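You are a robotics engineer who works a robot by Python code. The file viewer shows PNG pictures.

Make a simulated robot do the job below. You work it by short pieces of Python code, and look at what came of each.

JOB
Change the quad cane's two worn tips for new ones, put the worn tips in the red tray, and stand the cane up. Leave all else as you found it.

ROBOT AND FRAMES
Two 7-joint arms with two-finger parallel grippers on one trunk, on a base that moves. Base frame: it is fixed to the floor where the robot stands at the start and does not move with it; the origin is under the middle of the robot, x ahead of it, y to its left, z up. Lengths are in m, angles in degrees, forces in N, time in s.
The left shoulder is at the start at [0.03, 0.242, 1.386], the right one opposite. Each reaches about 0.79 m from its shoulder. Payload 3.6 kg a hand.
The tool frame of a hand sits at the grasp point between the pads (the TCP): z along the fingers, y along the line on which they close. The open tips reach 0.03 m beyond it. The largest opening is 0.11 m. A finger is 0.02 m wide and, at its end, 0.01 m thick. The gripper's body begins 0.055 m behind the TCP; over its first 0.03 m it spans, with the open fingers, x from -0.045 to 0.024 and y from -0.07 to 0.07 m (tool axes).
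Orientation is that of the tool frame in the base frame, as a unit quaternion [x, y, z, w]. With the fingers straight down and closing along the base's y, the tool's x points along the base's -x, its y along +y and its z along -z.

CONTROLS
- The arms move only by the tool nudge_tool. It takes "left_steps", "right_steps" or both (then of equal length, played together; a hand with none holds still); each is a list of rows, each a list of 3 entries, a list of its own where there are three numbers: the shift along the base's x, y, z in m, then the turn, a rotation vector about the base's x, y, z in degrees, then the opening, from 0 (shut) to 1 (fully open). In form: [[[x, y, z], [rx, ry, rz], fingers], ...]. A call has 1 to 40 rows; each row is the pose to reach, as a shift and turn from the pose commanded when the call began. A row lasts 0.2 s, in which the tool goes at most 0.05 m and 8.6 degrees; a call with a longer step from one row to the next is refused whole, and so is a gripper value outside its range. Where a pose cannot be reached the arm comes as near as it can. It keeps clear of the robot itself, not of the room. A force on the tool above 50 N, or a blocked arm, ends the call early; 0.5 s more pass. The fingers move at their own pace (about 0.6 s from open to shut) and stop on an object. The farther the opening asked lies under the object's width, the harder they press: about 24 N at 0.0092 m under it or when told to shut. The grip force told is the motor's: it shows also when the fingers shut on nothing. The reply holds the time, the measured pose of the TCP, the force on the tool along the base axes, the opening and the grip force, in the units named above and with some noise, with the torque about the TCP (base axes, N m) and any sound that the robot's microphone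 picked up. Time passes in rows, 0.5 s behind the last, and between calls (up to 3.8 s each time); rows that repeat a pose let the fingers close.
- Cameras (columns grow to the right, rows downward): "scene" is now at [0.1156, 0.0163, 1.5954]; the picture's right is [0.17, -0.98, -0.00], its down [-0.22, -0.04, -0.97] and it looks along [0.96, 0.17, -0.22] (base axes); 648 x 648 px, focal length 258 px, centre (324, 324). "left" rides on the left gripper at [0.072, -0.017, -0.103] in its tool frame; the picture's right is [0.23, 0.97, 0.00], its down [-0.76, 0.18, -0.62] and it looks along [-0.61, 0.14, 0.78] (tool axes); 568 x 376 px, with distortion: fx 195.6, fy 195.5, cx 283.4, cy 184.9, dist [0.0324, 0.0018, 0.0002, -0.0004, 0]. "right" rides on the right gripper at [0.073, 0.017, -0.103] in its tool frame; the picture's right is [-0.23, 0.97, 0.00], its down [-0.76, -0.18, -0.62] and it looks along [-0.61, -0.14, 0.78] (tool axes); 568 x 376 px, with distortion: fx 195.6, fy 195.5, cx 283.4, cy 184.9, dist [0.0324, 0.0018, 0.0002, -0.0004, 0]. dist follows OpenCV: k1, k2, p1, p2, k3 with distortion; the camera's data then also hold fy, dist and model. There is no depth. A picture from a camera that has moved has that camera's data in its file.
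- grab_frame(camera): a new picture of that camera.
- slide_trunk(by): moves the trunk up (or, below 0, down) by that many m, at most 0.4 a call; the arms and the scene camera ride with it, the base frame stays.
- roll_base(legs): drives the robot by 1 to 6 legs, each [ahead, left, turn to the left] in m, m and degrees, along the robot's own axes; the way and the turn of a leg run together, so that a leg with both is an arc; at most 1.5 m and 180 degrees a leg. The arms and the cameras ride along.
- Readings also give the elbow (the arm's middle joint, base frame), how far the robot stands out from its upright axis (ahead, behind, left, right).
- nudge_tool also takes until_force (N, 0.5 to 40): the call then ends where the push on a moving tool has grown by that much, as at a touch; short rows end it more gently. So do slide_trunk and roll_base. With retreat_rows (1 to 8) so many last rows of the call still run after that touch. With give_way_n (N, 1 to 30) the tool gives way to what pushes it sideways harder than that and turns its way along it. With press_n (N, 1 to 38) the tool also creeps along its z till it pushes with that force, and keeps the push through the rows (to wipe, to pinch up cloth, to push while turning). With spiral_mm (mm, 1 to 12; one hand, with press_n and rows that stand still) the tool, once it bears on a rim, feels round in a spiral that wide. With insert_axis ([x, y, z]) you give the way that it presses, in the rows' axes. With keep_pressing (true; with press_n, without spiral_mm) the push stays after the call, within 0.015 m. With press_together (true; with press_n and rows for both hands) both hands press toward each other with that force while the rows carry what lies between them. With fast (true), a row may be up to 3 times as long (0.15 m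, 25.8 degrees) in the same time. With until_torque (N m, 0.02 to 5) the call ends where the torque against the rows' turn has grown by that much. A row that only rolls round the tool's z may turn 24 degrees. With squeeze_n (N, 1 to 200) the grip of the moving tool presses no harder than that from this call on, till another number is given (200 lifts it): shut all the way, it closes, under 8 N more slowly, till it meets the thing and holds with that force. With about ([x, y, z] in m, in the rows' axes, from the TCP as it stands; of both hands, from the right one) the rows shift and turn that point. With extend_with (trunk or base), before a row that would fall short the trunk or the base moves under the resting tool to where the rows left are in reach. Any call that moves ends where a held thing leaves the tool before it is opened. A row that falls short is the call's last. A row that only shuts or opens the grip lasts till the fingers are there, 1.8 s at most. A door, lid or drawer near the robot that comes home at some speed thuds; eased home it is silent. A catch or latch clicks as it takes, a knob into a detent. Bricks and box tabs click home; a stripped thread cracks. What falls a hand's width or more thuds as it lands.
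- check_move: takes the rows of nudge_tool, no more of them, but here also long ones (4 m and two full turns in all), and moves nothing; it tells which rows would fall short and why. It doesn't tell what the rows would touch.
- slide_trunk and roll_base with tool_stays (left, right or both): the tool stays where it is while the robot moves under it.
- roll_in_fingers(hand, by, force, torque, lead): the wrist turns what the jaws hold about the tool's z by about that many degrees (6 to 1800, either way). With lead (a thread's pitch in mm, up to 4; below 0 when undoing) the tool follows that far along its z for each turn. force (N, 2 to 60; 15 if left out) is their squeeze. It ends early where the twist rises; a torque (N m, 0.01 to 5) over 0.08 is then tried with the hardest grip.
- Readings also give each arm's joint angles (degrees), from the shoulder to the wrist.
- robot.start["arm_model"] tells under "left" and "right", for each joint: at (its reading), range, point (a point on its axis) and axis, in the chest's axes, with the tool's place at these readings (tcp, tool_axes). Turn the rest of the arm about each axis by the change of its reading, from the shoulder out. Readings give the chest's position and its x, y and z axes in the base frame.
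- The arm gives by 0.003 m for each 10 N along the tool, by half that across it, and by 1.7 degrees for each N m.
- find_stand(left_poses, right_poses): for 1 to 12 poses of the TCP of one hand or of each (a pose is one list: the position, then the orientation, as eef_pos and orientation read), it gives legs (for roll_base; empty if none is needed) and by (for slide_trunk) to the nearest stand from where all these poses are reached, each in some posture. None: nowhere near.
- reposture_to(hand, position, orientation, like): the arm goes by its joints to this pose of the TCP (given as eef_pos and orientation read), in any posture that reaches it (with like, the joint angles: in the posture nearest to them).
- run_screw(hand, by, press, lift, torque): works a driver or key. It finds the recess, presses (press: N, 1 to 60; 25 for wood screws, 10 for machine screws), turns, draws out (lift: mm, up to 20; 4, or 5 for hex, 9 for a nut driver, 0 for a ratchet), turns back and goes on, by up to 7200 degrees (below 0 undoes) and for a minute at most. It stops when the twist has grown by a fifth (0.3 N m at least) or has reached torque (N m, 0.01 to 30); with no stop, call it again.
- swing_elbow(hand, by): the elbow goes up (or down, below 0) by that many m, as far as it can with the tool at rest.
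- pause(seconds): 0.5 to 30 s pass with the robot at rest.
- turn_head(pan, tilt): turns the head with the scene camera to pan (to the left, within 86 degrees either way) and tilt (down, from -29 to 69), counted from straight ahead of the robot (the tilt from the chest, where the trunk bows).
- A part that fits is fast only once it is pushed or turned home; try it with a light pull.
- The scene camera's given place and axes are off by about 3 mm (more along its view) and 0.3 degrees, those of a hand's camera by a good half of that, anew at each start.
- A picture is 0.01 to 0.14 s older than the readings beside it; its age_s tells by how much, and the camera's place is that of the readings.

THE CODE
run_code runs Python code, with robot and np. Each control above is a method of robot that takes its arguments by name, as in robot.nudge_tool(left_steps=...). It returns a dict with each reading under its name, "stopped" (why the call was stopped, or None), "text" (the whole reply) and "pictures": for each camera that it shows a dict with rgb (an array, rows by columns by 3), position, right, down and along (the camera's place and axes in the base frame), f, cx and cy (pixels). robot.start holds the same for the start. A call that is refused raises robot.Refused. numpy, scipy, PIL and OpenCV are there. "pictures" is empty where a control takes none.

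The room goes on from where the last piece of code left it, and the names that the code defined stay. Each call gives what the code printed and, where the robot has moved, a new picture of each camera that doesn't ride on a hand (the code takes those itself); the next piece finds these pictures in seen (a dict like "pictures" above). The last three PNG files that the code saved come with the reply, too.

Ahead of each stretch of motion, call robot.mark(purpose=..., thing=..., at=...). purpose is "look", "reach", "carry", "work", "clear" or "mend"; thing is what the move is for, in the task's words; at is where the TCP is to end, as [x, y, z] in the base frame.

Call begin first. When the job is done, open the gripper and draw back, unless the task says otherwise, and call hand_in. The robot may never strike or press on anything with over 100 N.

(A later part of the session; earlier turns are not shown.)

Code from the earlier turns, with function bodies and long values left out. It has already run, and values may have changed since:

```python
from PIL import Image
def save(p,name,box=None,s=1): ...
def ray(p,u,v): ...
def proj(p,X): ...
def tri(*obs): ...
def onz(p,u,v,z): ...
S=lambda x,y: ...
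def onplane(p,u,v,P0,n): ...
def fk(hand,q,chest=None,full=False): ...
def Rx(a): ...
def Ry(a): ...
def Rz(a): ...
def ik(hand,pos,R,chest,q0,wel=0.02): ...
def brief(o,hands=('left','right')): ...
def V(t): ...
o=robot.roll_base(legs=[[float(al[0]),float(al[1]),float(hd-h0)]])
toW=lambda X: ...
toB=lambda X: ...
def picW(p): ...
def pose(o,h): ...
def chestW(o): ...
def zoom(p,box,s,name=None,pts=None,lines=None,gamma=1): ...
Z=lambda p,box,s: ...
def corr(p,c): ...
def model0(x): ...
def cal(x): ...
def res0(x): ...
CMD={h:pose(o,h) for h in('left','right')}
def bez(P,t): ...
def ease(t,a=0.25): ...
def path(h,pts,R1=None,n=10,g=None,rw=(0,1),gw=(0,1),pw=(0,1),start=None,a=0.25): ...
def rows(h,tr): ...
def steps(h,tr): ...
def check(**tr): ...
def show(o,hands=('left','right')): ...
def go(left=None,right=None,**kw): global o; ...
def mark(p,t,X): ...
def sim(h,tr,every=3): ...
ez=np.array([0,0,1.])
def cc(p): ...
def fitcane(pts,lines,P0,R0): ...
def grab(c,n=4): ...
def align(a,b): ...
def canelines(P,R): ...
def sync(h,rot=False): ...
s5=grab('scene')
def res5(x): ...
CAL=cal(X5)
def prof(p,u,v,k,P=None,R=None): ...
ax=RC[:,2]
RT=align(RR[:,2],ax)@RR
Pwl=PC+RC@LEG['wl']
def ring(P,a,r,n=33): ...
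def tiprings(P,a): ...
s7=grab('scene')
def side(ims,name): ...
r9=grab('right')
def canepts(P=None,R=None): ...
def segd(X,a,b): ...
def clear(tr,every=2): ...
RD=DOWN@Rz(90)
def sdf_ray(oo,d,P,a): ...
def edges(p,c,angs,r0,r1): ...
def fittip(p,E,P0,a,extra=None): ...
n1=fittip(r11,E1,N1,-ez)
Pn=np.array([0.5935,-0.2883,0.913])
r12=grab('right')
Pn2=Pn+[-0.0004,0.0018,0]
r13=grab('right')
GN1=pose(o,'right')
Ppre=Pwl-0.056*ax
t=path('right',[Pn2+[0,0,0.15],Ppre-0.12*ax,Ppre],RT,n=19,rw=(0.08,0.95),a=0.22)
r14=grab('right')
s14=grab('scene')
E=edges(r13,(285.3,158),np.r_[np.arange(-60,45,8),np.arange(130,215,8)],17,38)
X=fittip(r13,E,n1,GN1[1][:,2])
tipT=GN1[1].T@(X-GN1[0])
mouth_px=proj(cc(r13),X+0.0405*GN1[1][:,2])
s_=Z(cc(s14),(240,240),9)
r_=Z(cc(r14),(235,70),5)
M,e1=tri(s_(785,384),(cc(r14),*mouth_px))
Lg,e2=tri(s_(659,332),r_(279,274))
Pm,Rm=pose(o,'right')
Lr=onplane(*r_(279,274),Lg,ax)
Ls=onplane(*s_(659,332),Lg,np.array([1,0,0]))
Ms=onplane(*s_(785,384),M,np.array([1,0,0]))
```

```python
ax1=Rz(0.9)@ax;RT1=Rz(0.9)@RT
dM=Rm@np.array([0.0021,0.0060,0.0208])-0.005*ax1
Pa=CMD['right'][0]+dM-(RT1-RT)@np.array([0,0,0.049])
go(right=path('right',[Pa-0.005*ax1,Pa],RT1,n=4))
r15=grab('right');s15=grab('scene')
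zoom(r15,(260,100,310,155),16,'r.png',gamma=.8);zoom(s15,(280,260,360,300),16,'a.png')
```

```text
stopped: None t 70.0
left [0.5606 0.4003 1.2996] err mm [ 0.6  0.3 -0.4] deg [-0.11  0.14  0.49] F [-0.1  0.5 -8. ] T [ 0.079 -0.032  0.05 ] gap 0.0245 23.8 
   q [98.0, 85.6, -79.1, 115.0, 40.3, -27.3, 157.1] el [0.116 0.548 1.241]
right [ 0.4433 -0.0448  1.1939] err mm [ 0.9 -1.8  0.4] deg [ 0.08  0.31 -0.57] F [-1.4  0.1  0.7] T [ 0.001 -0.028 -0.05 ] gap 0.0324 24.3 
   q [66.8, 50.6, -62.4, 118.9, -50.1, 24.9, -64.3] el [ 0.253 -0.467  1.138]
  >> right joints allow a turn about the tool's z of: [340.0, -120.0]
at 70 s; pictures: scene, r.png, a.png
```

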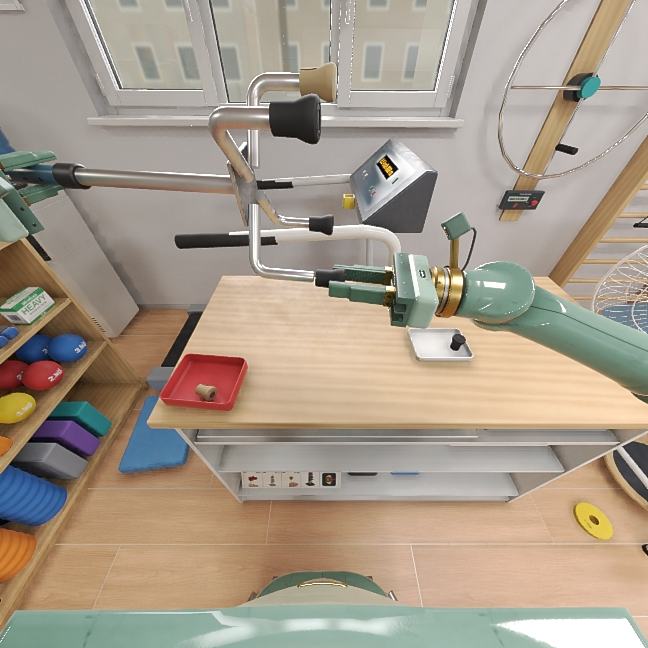

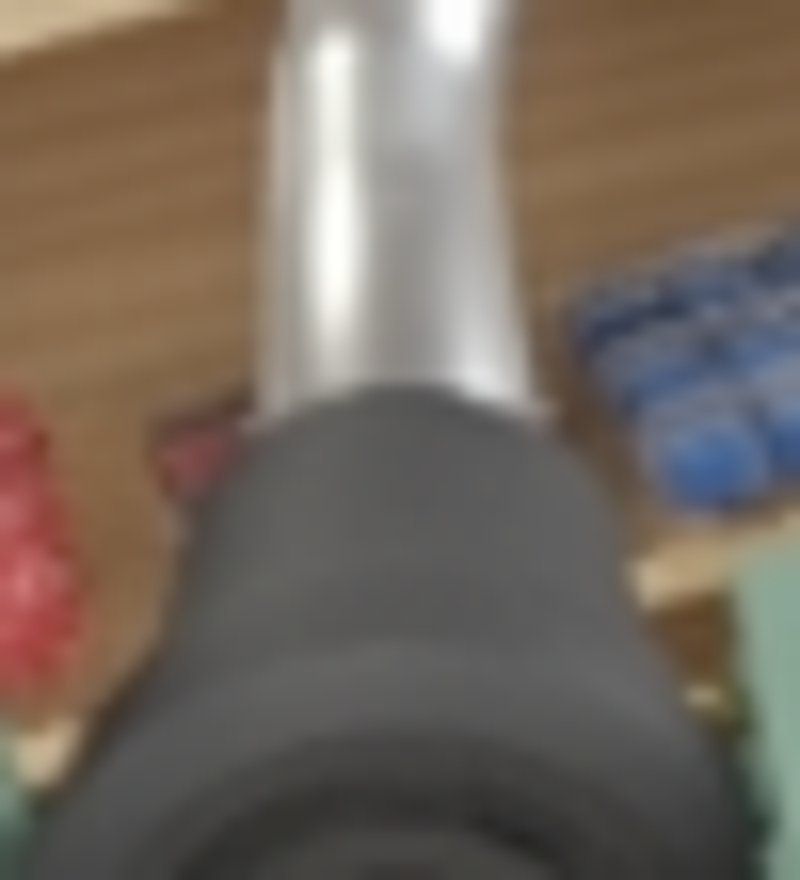

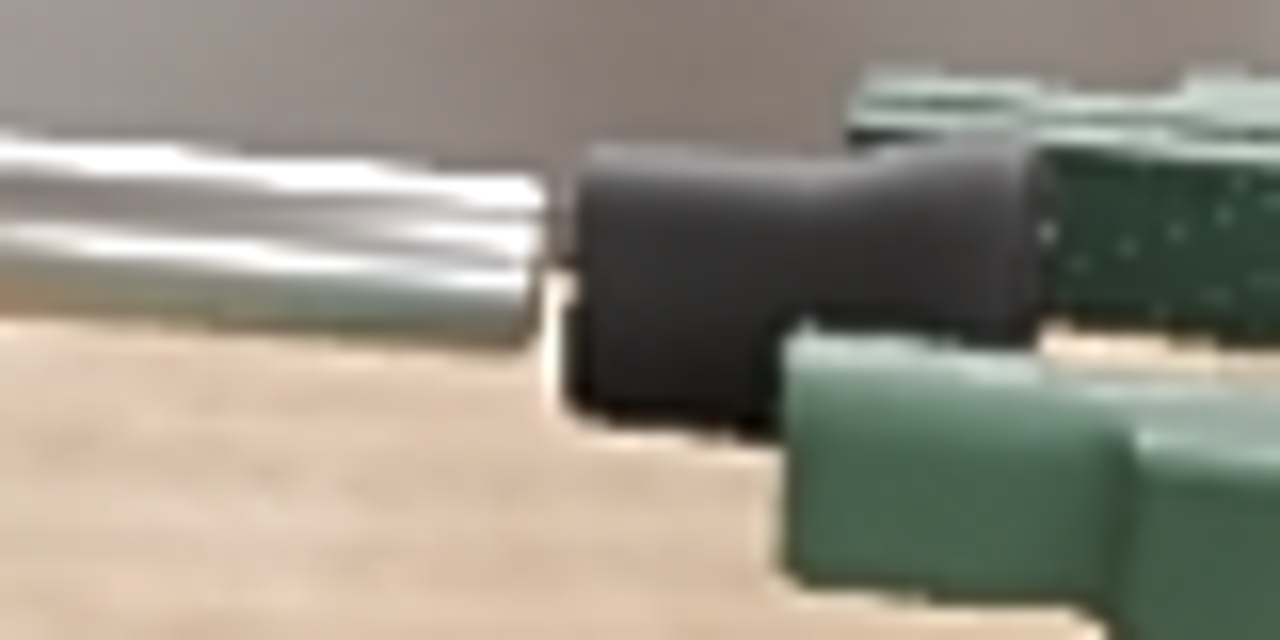

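```python
Pb=Pa+[0,0,0.0013]
mark('work','first new tip',Pb+0.038*ax1)
t=[(Pb+d*ax1,RT1,0) for d in np.arange(0.002,0.0181,0.002)]
go(right=t,until_force=7)
r16=grab('right');s16=grab('scene')
side([zoom(q,(235,70,335,210),5,gamma=.7) for q in(r15,r16)],'r.png');side([zoom(q,(190,50,370,320),4) for q in(s15,s16)],'a.png')
```

```text
stopped: None t 72.3
left [0.5615 0.4027 1.2996] err mm [ 1.5  2.7 -0.4] deg [ 0.43 -0.03  0.39] F [ 1.4  6.9 -7.7] T [ 0.314 -0.055  0.01 ] gap 0.0245 24.2 
   q [98.0, 85.7, -79.1, 114.7, 40.4, -26.8, 156.1] el [0.113 0.549 1.243]
right [ 0.4467 -0.0281  1.1953] err mm [ 1.5 -2.9  0.2] deg [-0.06  0.01 -0.26] F [-1.6 -6.9 -1.6] T [-0.02  -0.022  0.05 ] gap 0.0324 24.0 
   q [69.2, 48.1, -65.0, 117.9, -51.8, 23.0, -61.9] el [ 0.265 -0.46   1.14 ]
  >> right joints allow a turn about the tool's z of: [340.0, -120.0]
at 72 s; pictures: scene, r.png, a.png
```

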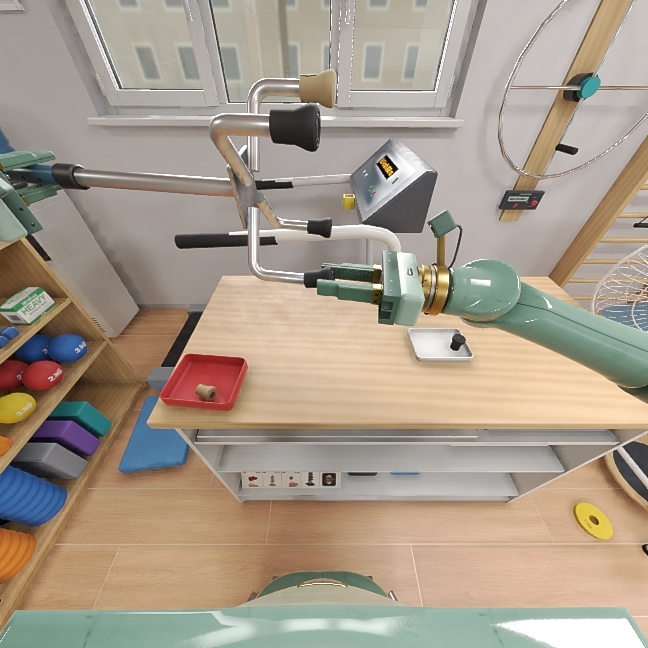

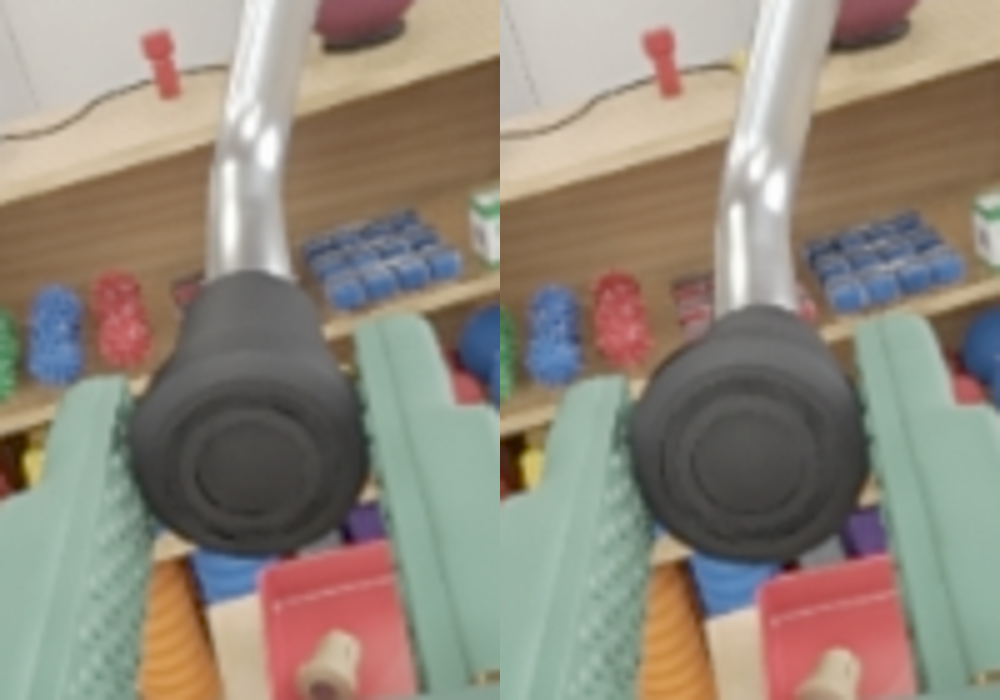

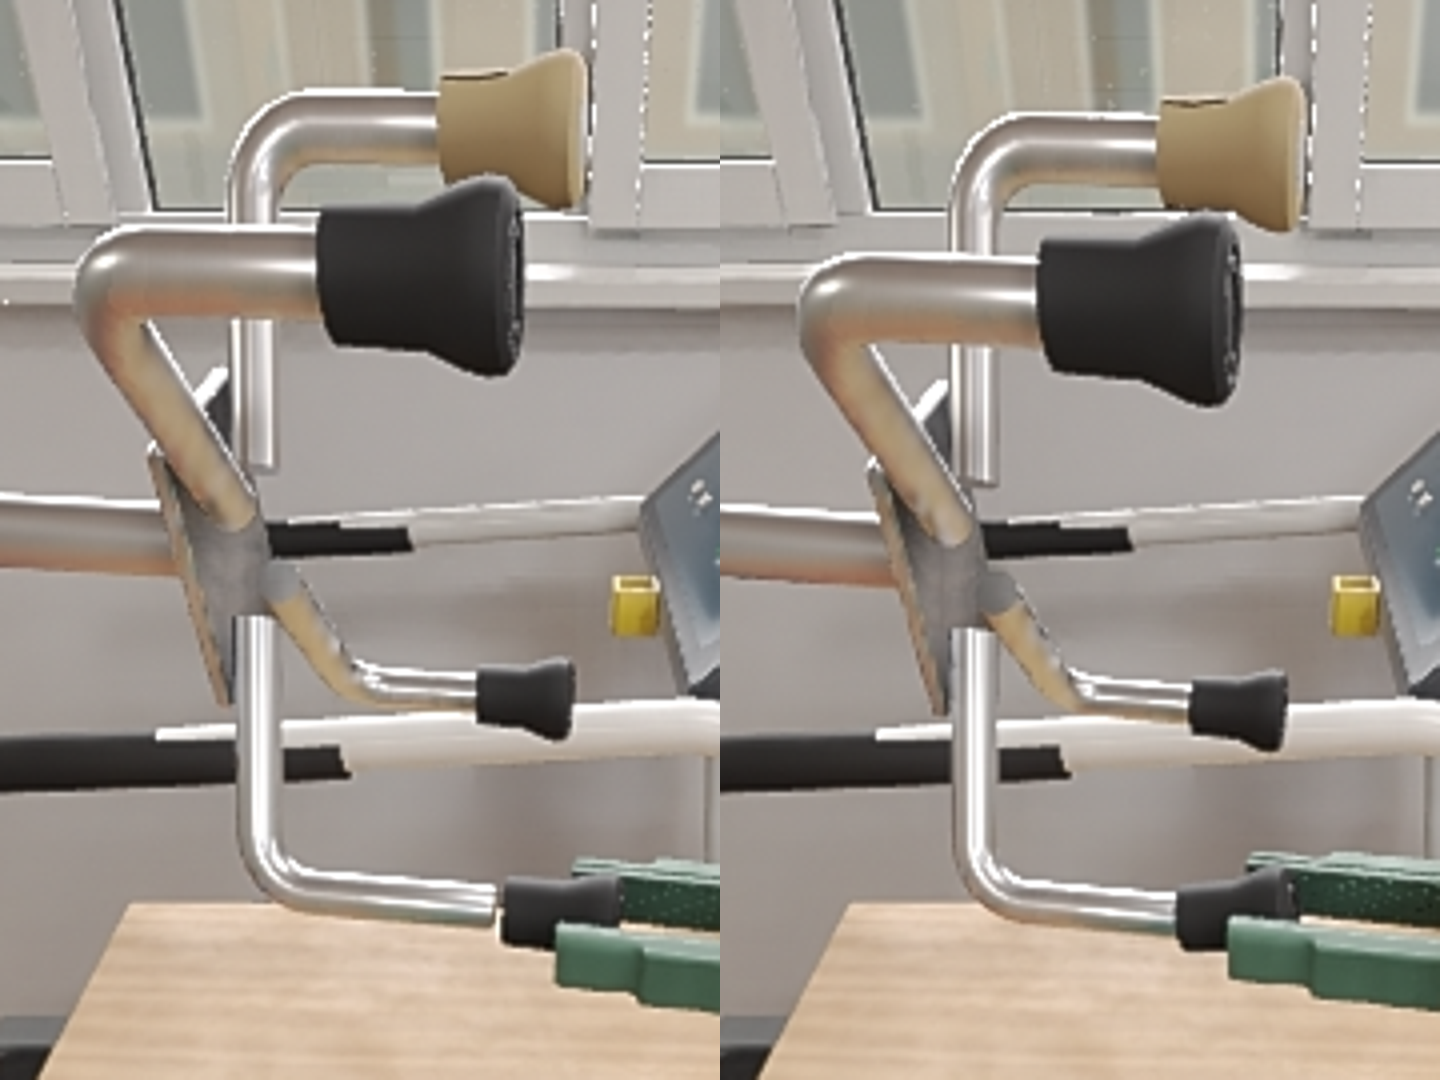

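```python
Pm,Rm=pose(o,'right')
def tippose(tilt,Pm,Rm,tT=None):
    tT=tipT if tT is None else tT
    a=Rm@Ry(-tilt)@ez;piv=Pm+Rm@(tT+[0,0,0.005]);return piv-0.005*a,a
ims=[]
for tl in(9,12,15):
    P,a=tippose(tl,Pm,Rm);ims.append(zoom(cc(r16),(255,115,315,190),9,lines=tiprings(P,a),gamma=.6))
side(ims,'r.png')
P,a=tippose(12,Pm,Rm,np.array([0,0,0.0084]))
im=[zoom(cc(s16),(270,255,350,300),16,gamma=.8),zoom(cc(s16),(270,255,350,300),16,lines=tiprings(P,a),gamma=.8)]
im[0].save('a.png');im[1].save('b.png')
```

```text
at 72 s; pictures: r.png, a.png, b.png
```

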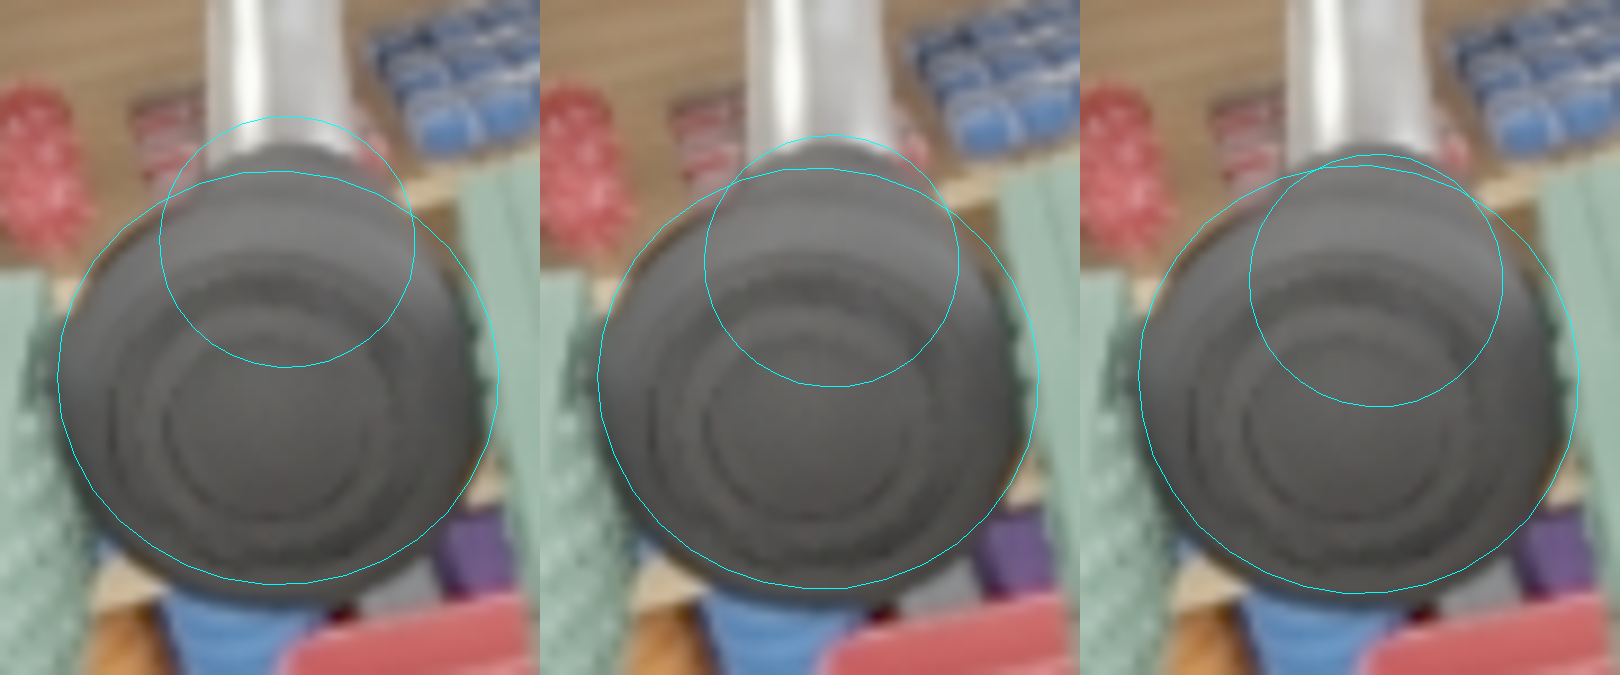

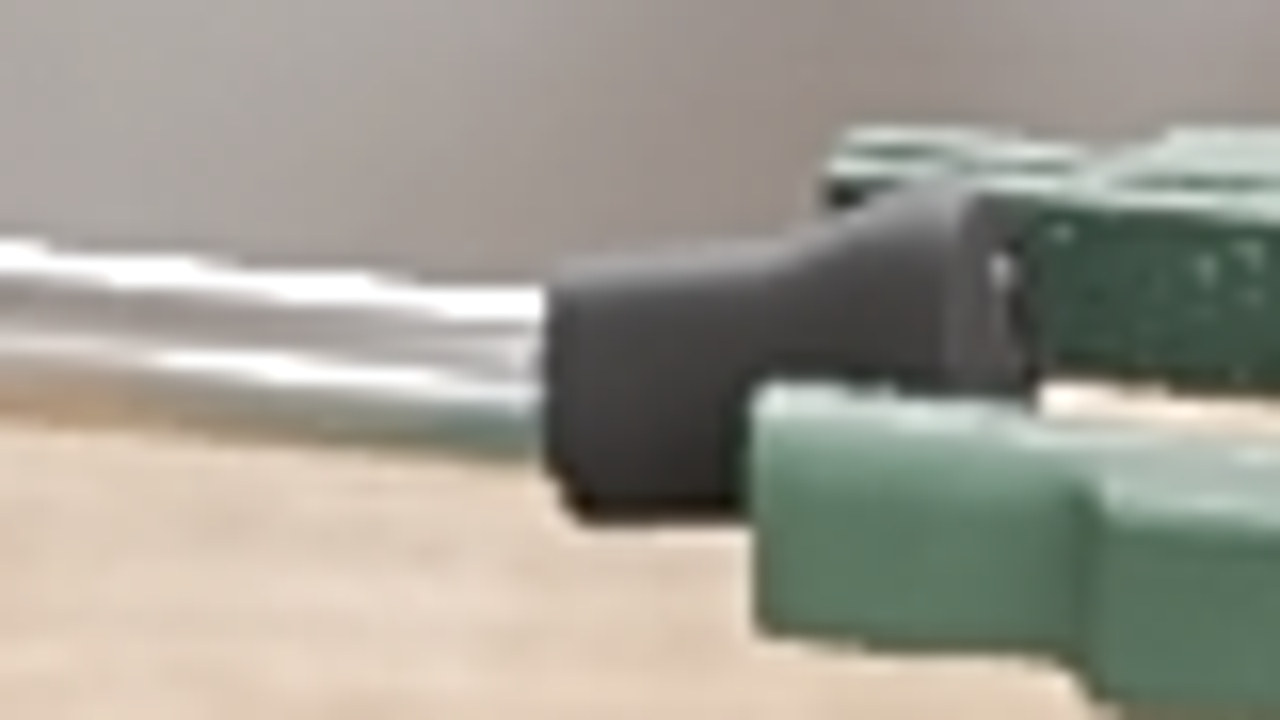

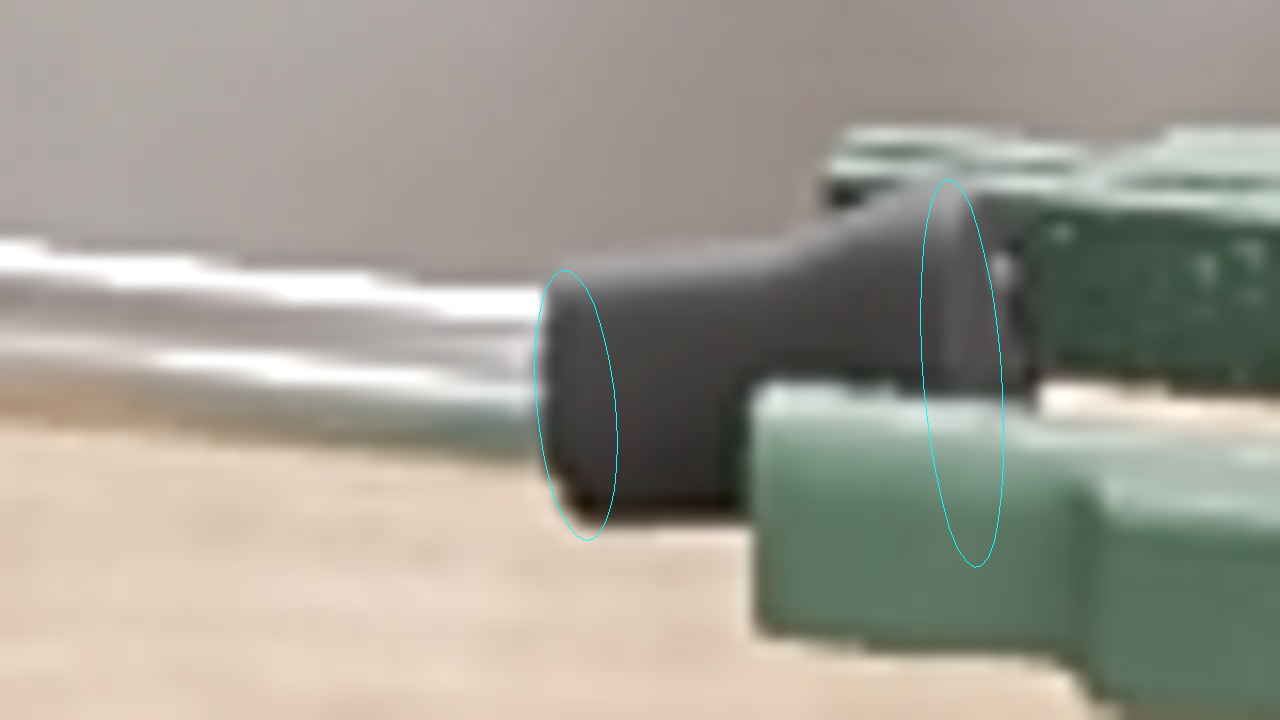

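```python
tilt=12.5
aT=Ry(-tilt)@ez;QT=np.array([0.0007,0,0.0134])+0.0275*aT
Pc0,Rc0=CMD['right'];Q0=Pc0+Rc0@QT;Q1=Q0-0.003*ax1+[0,0,0.002]
t=[];n=12
for i in range(1,n+1):
    s1_=ease(i/5);s2_=ease((i-2)/(n-2),0.15)
    R=RT1@Rz(-66*s2_)@Ry(tilt*s1_);Q=Q0+(Q1-Q0)*s1_
    t.append((Q-R@QT,R,0))
print((t[-1][1]@aT),ax1);check(right=t)
mark('mend','first new tip',t[-1][0])
go(right=t)
r17=grab('right');s17=grab('scene')
side([zoom(q,(235,70,335,210),5,gamma=.7) for q in(r16,r17)],'r.png');side([zoom(q,(190,50,370,320),4) for q in(s16,s17)],'a.png');zoom(s17,(270,255,350,300),16,'b.png',gamma=.8)
```

```text
[0.1536 0.988  0.0158] [0.1536 0.988  0.0158]
right max step (np.float64(0.002), np.float64(7.88))
every row is in reach
stopped: None t 75.0
left [0.562  0.4002 1.2999] err mm [ 2.   0.2 -0.1] deg [-0.    0.    0.16] F [ 0.7  1.9 -8.1] T [ 0.057  0.003 -0.06 ] gap 0.0245 23.8 
   q [98.2, 85.6, -79.1, 114.9, 41.0, -26.9, 156.2] el [0.115 0.545 1.24 ]
right [ 0.4487 -0.0298  1.192 ] err mm [ 0.7 -1.   1.6] deg [-0.09  0.05  0.07] F [-0.6 -1.3 -1.6] T [-0.029  0.013  0.01 ] gap 0.0324 23.8 
   q [52.3, 34.9, -41.9, 107.3, -62.6, 52.8, -140.4] el [ 0.265 -0.408  1.063]
  >> right joints allow a turn about the tool's z of: [360.0, -30.0]
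at 75 s; pictures: scene, r.png, a.png, b.png
```

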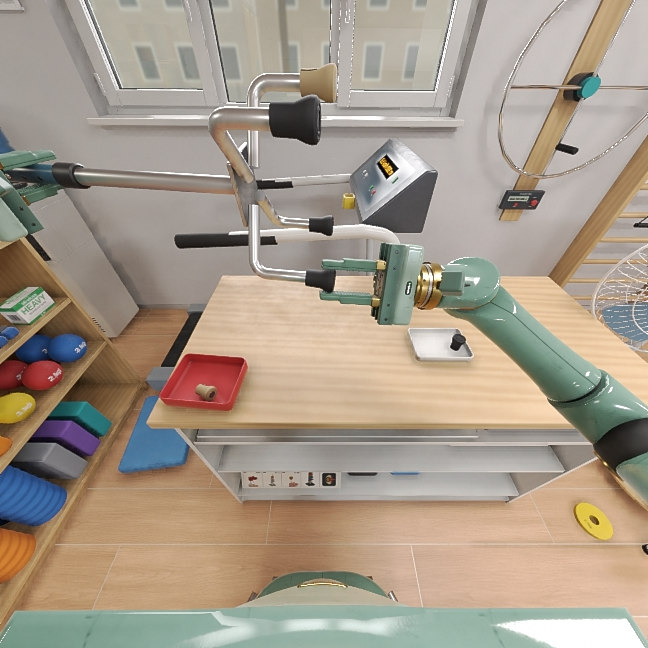

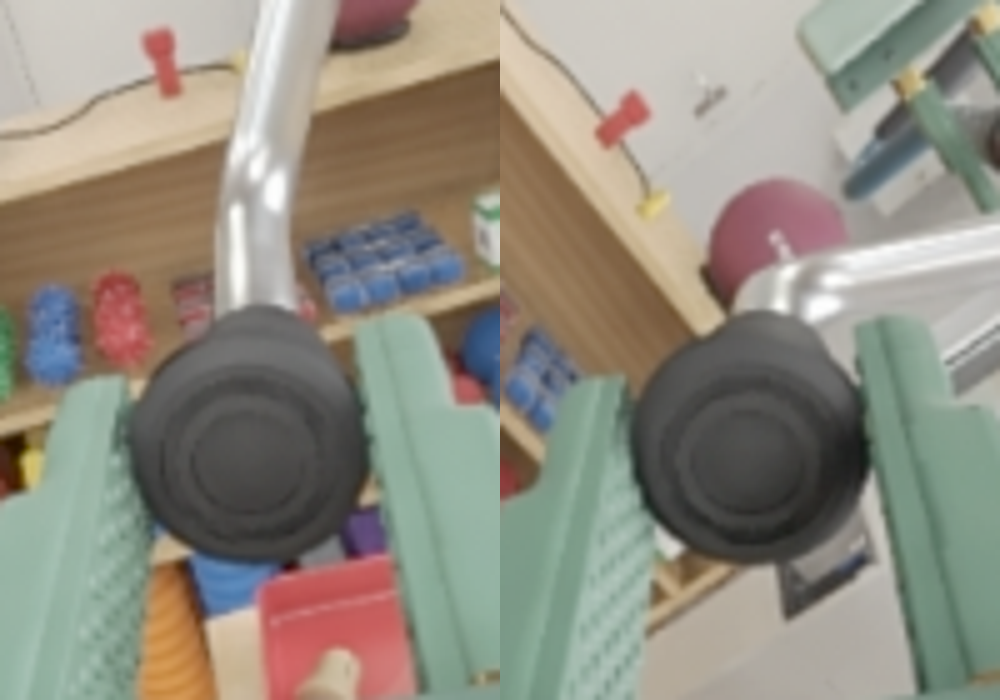

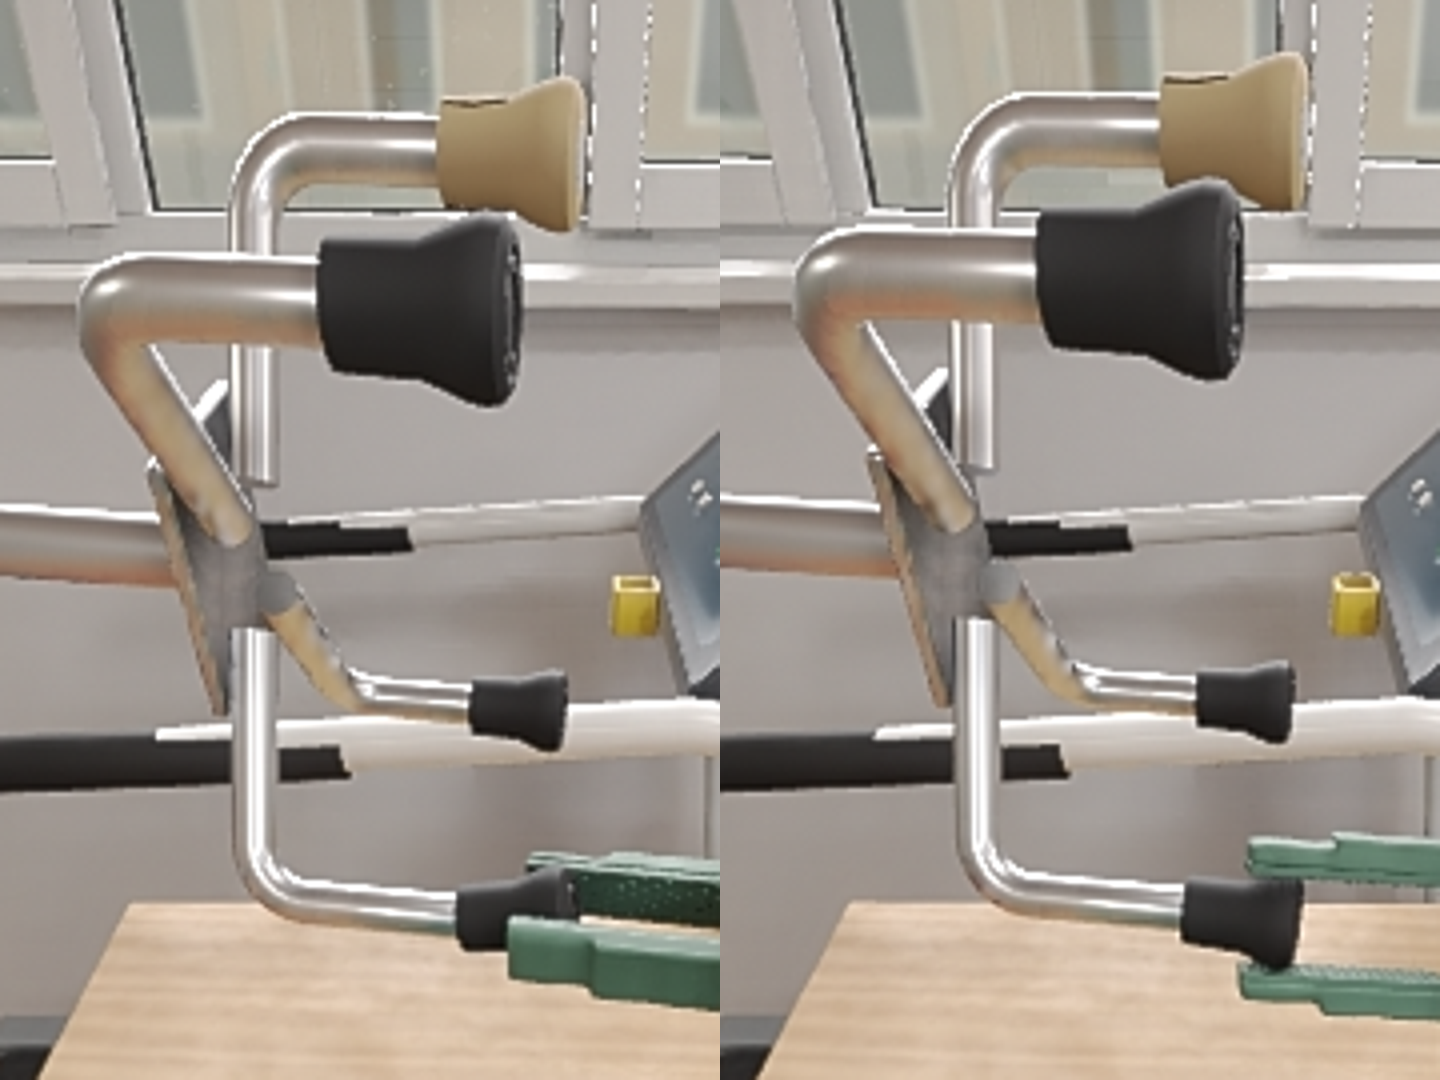

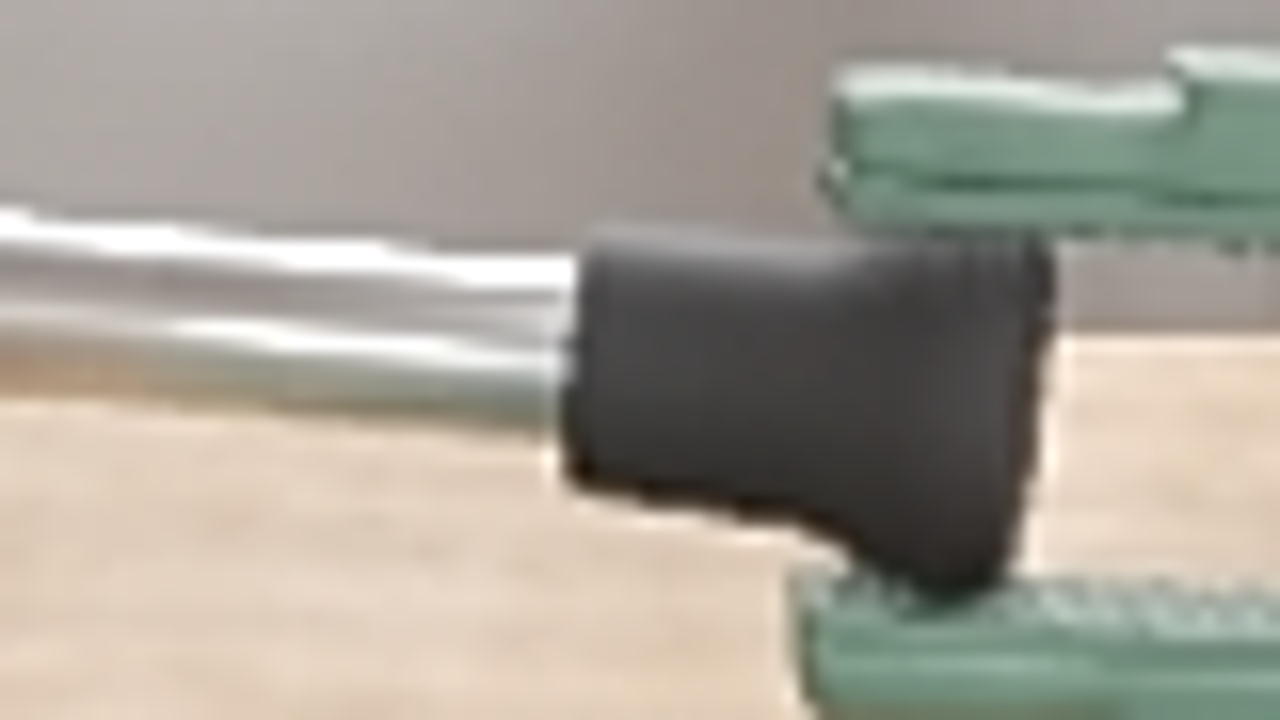

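```python
def tq(Q,roll,tilt,g=0):
    R=RT1@Rz(roll)@Ry(tilt);return (Q-R@QT,R,g)
t=[tq(Q1+0.0015*i*ax1,-66-1.5*i,tilt) for i in range(1,9)]
mark('work','first new tip',tq(Q1+0.03*ax1,-66,tilt)[0])
go(right=t,until_force=12)
r18=grab('right');s18=grab('scene')
side([zoom(q,(235,70,335,210),5,gamma=.7) for q in(r17,r18)],'r.png');side([zoom(q,(190,50,370,320),4) for q in(s17,s18)],'a.png');zoom(s18,(270,255,350,300),16,'b.png',gamma=.8)
```

```text
stopped: None t 77.0
left [0.5614 0.4022 1.3004] err mm [1.4 2.2 0.4] deg [ 0.22 -0.11  0.24] F [ 2.1  8.3 -5.6] T [ 0.222 -0.053 -0.14 ] gap 0.0245 24.1 
   q [98.2, 85.7, -79.1, 114.6, 41.4, -26.5, 155.3] el [0.115 0.55  1.243]
right [ 0.451  -0.0196  1.1901] err mm [ 1.  -2.7 -1.2] deg [-0.05  0.29  0.04] F [-1.6 -8.6 -2.8] T [-0.129  0.022  0.12 ] gap 0.0324 24.5 
   q [54.2, 33.4, -42.7, 106.2, -66.4, 54.6, -149.4] el [ 0.273 -0.398  1.066]
  >> right joints allow a turn about the tool's z of: [360.0, -20.0]
at 77 s; pictures: scene, r.png, a.png, b.png
```

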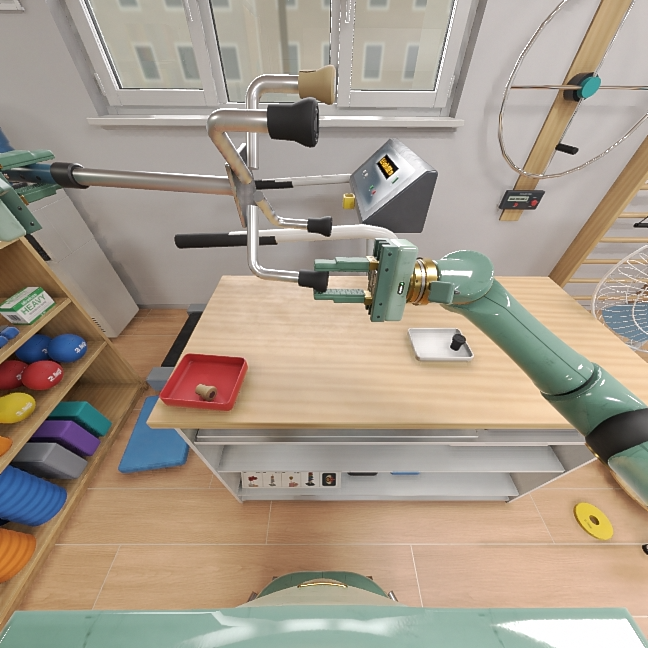

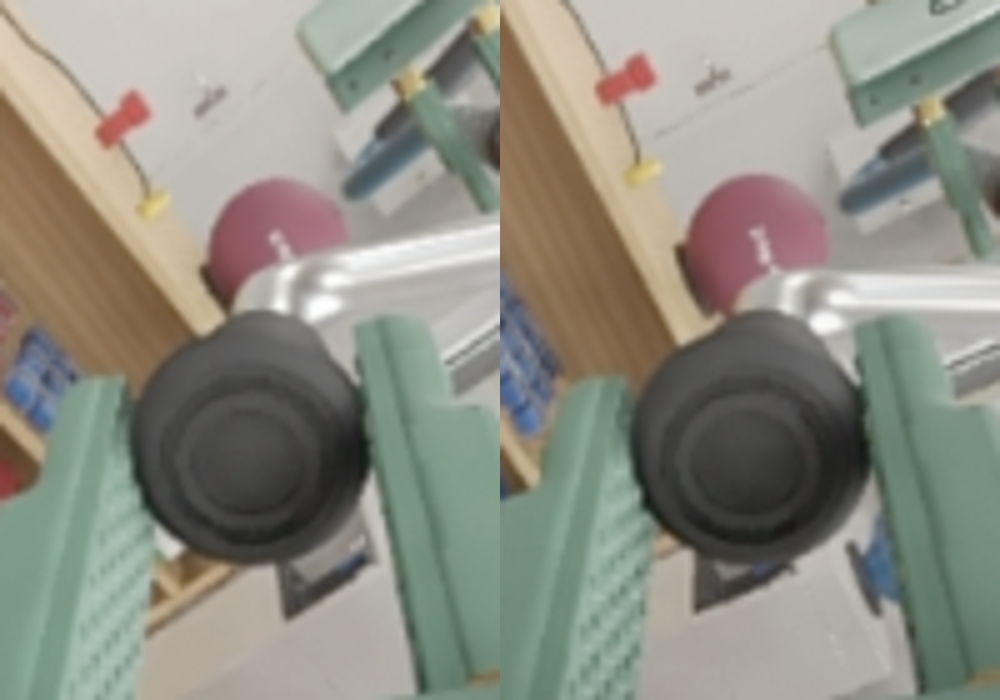

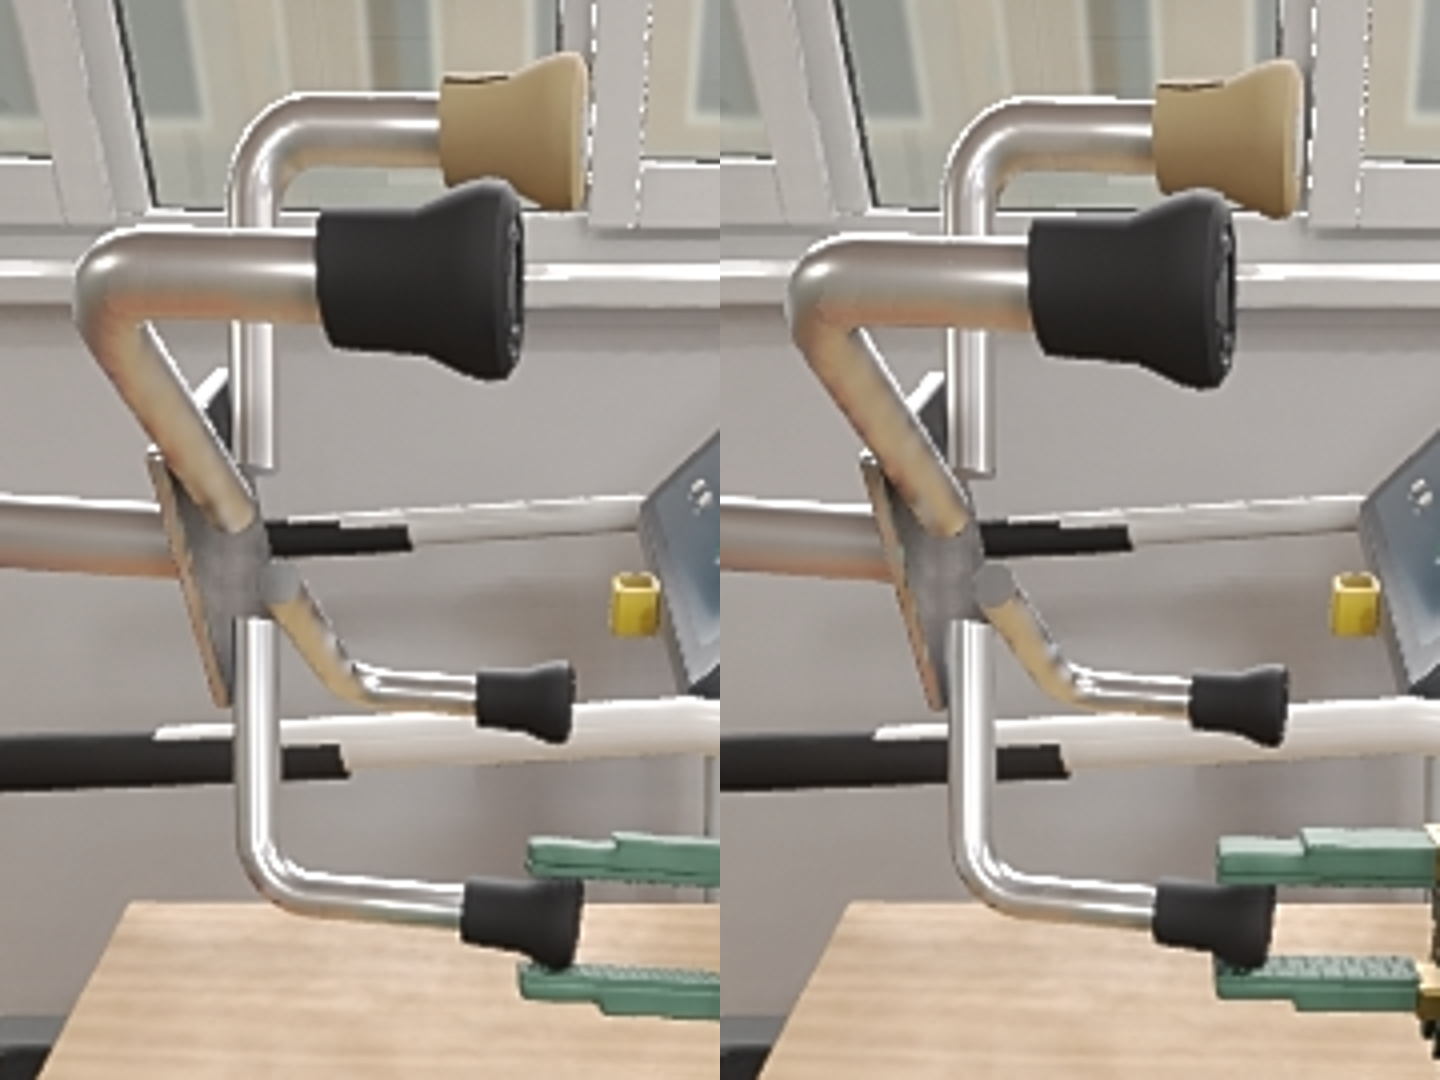

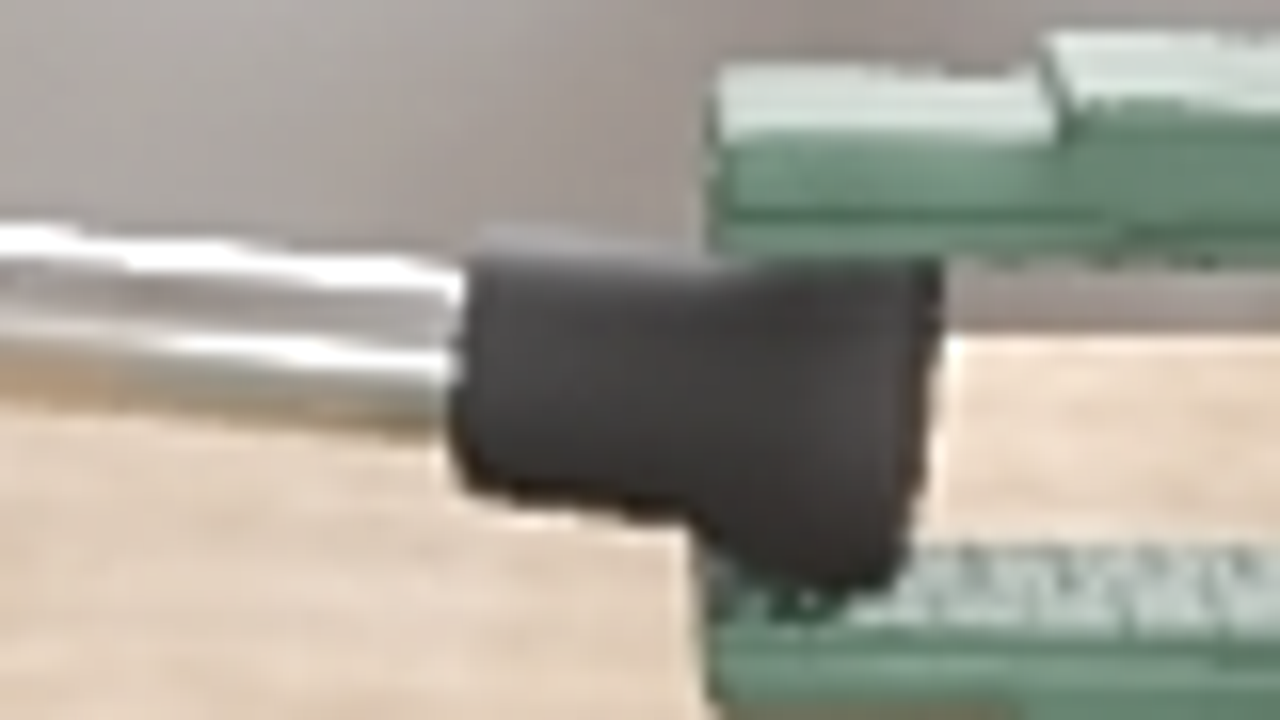

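```python
Q2=Q1+0.012*ax1
t=[tq(Q2+0.002*i*ax1,-78+2.2*i,tilt) for i in range(1,13)]
go(right=t,until_force=15)
r19=grab('right');s19=grab('scene')
side([zoom(q,(235,70,335,210),5,gamma=.7) for q in(r18,r19)],'r.png');side([zoom(q,(190,50,370,320),4) for q in(s7,s19)],'a.png')
def stack(ims,name):
    im=Image.new('RGB',(max(i.width for i in ims),sum(i.height for i in ims)));y=0
    for i in ims:im.paste(i,(0,y));y+=i.height
    im.save(name)
stack([zoom(q,(235,255,335,300),12,gamma=.8) for q in(s5,s19)],'b.png')
```

```text
stopped: None t 79.8
left [0.5621 0.4067 1.301 ] err mm [2.1 6.7 1. ] deg [ 0.8  -0.03  0.75] F [ 4.8 19.8 -4.9] T [ 0.439 -0.007 -0.1  ] gap 0.025 23.9 
   q [98.4, 85.9, -79.2, 114.0, 41.9, -26.6, 154.2] el [0.115 0.55  1.243]
right [ 0.4532 -0.0014  1.1889] err mm [ 0.2 -8.3 -1.3] deg [-0.12 -0.13 -0.1 ] F [ -5.3 -19.4  -5. ] T [-0.087 -0.096  0.2  ] gap 0.0324 24.3 
   q [52.7, 31.0, -44.8, 106.2, -62.2, 46.6, -126.1] el [ 0.273 -0.385  1.057]
  >> right joints allow a turn about the tool's z of: [360.0, -50.0]
  >> heard: snap
at 80 s; pictures: scene, r.png, a.png, b.png
```

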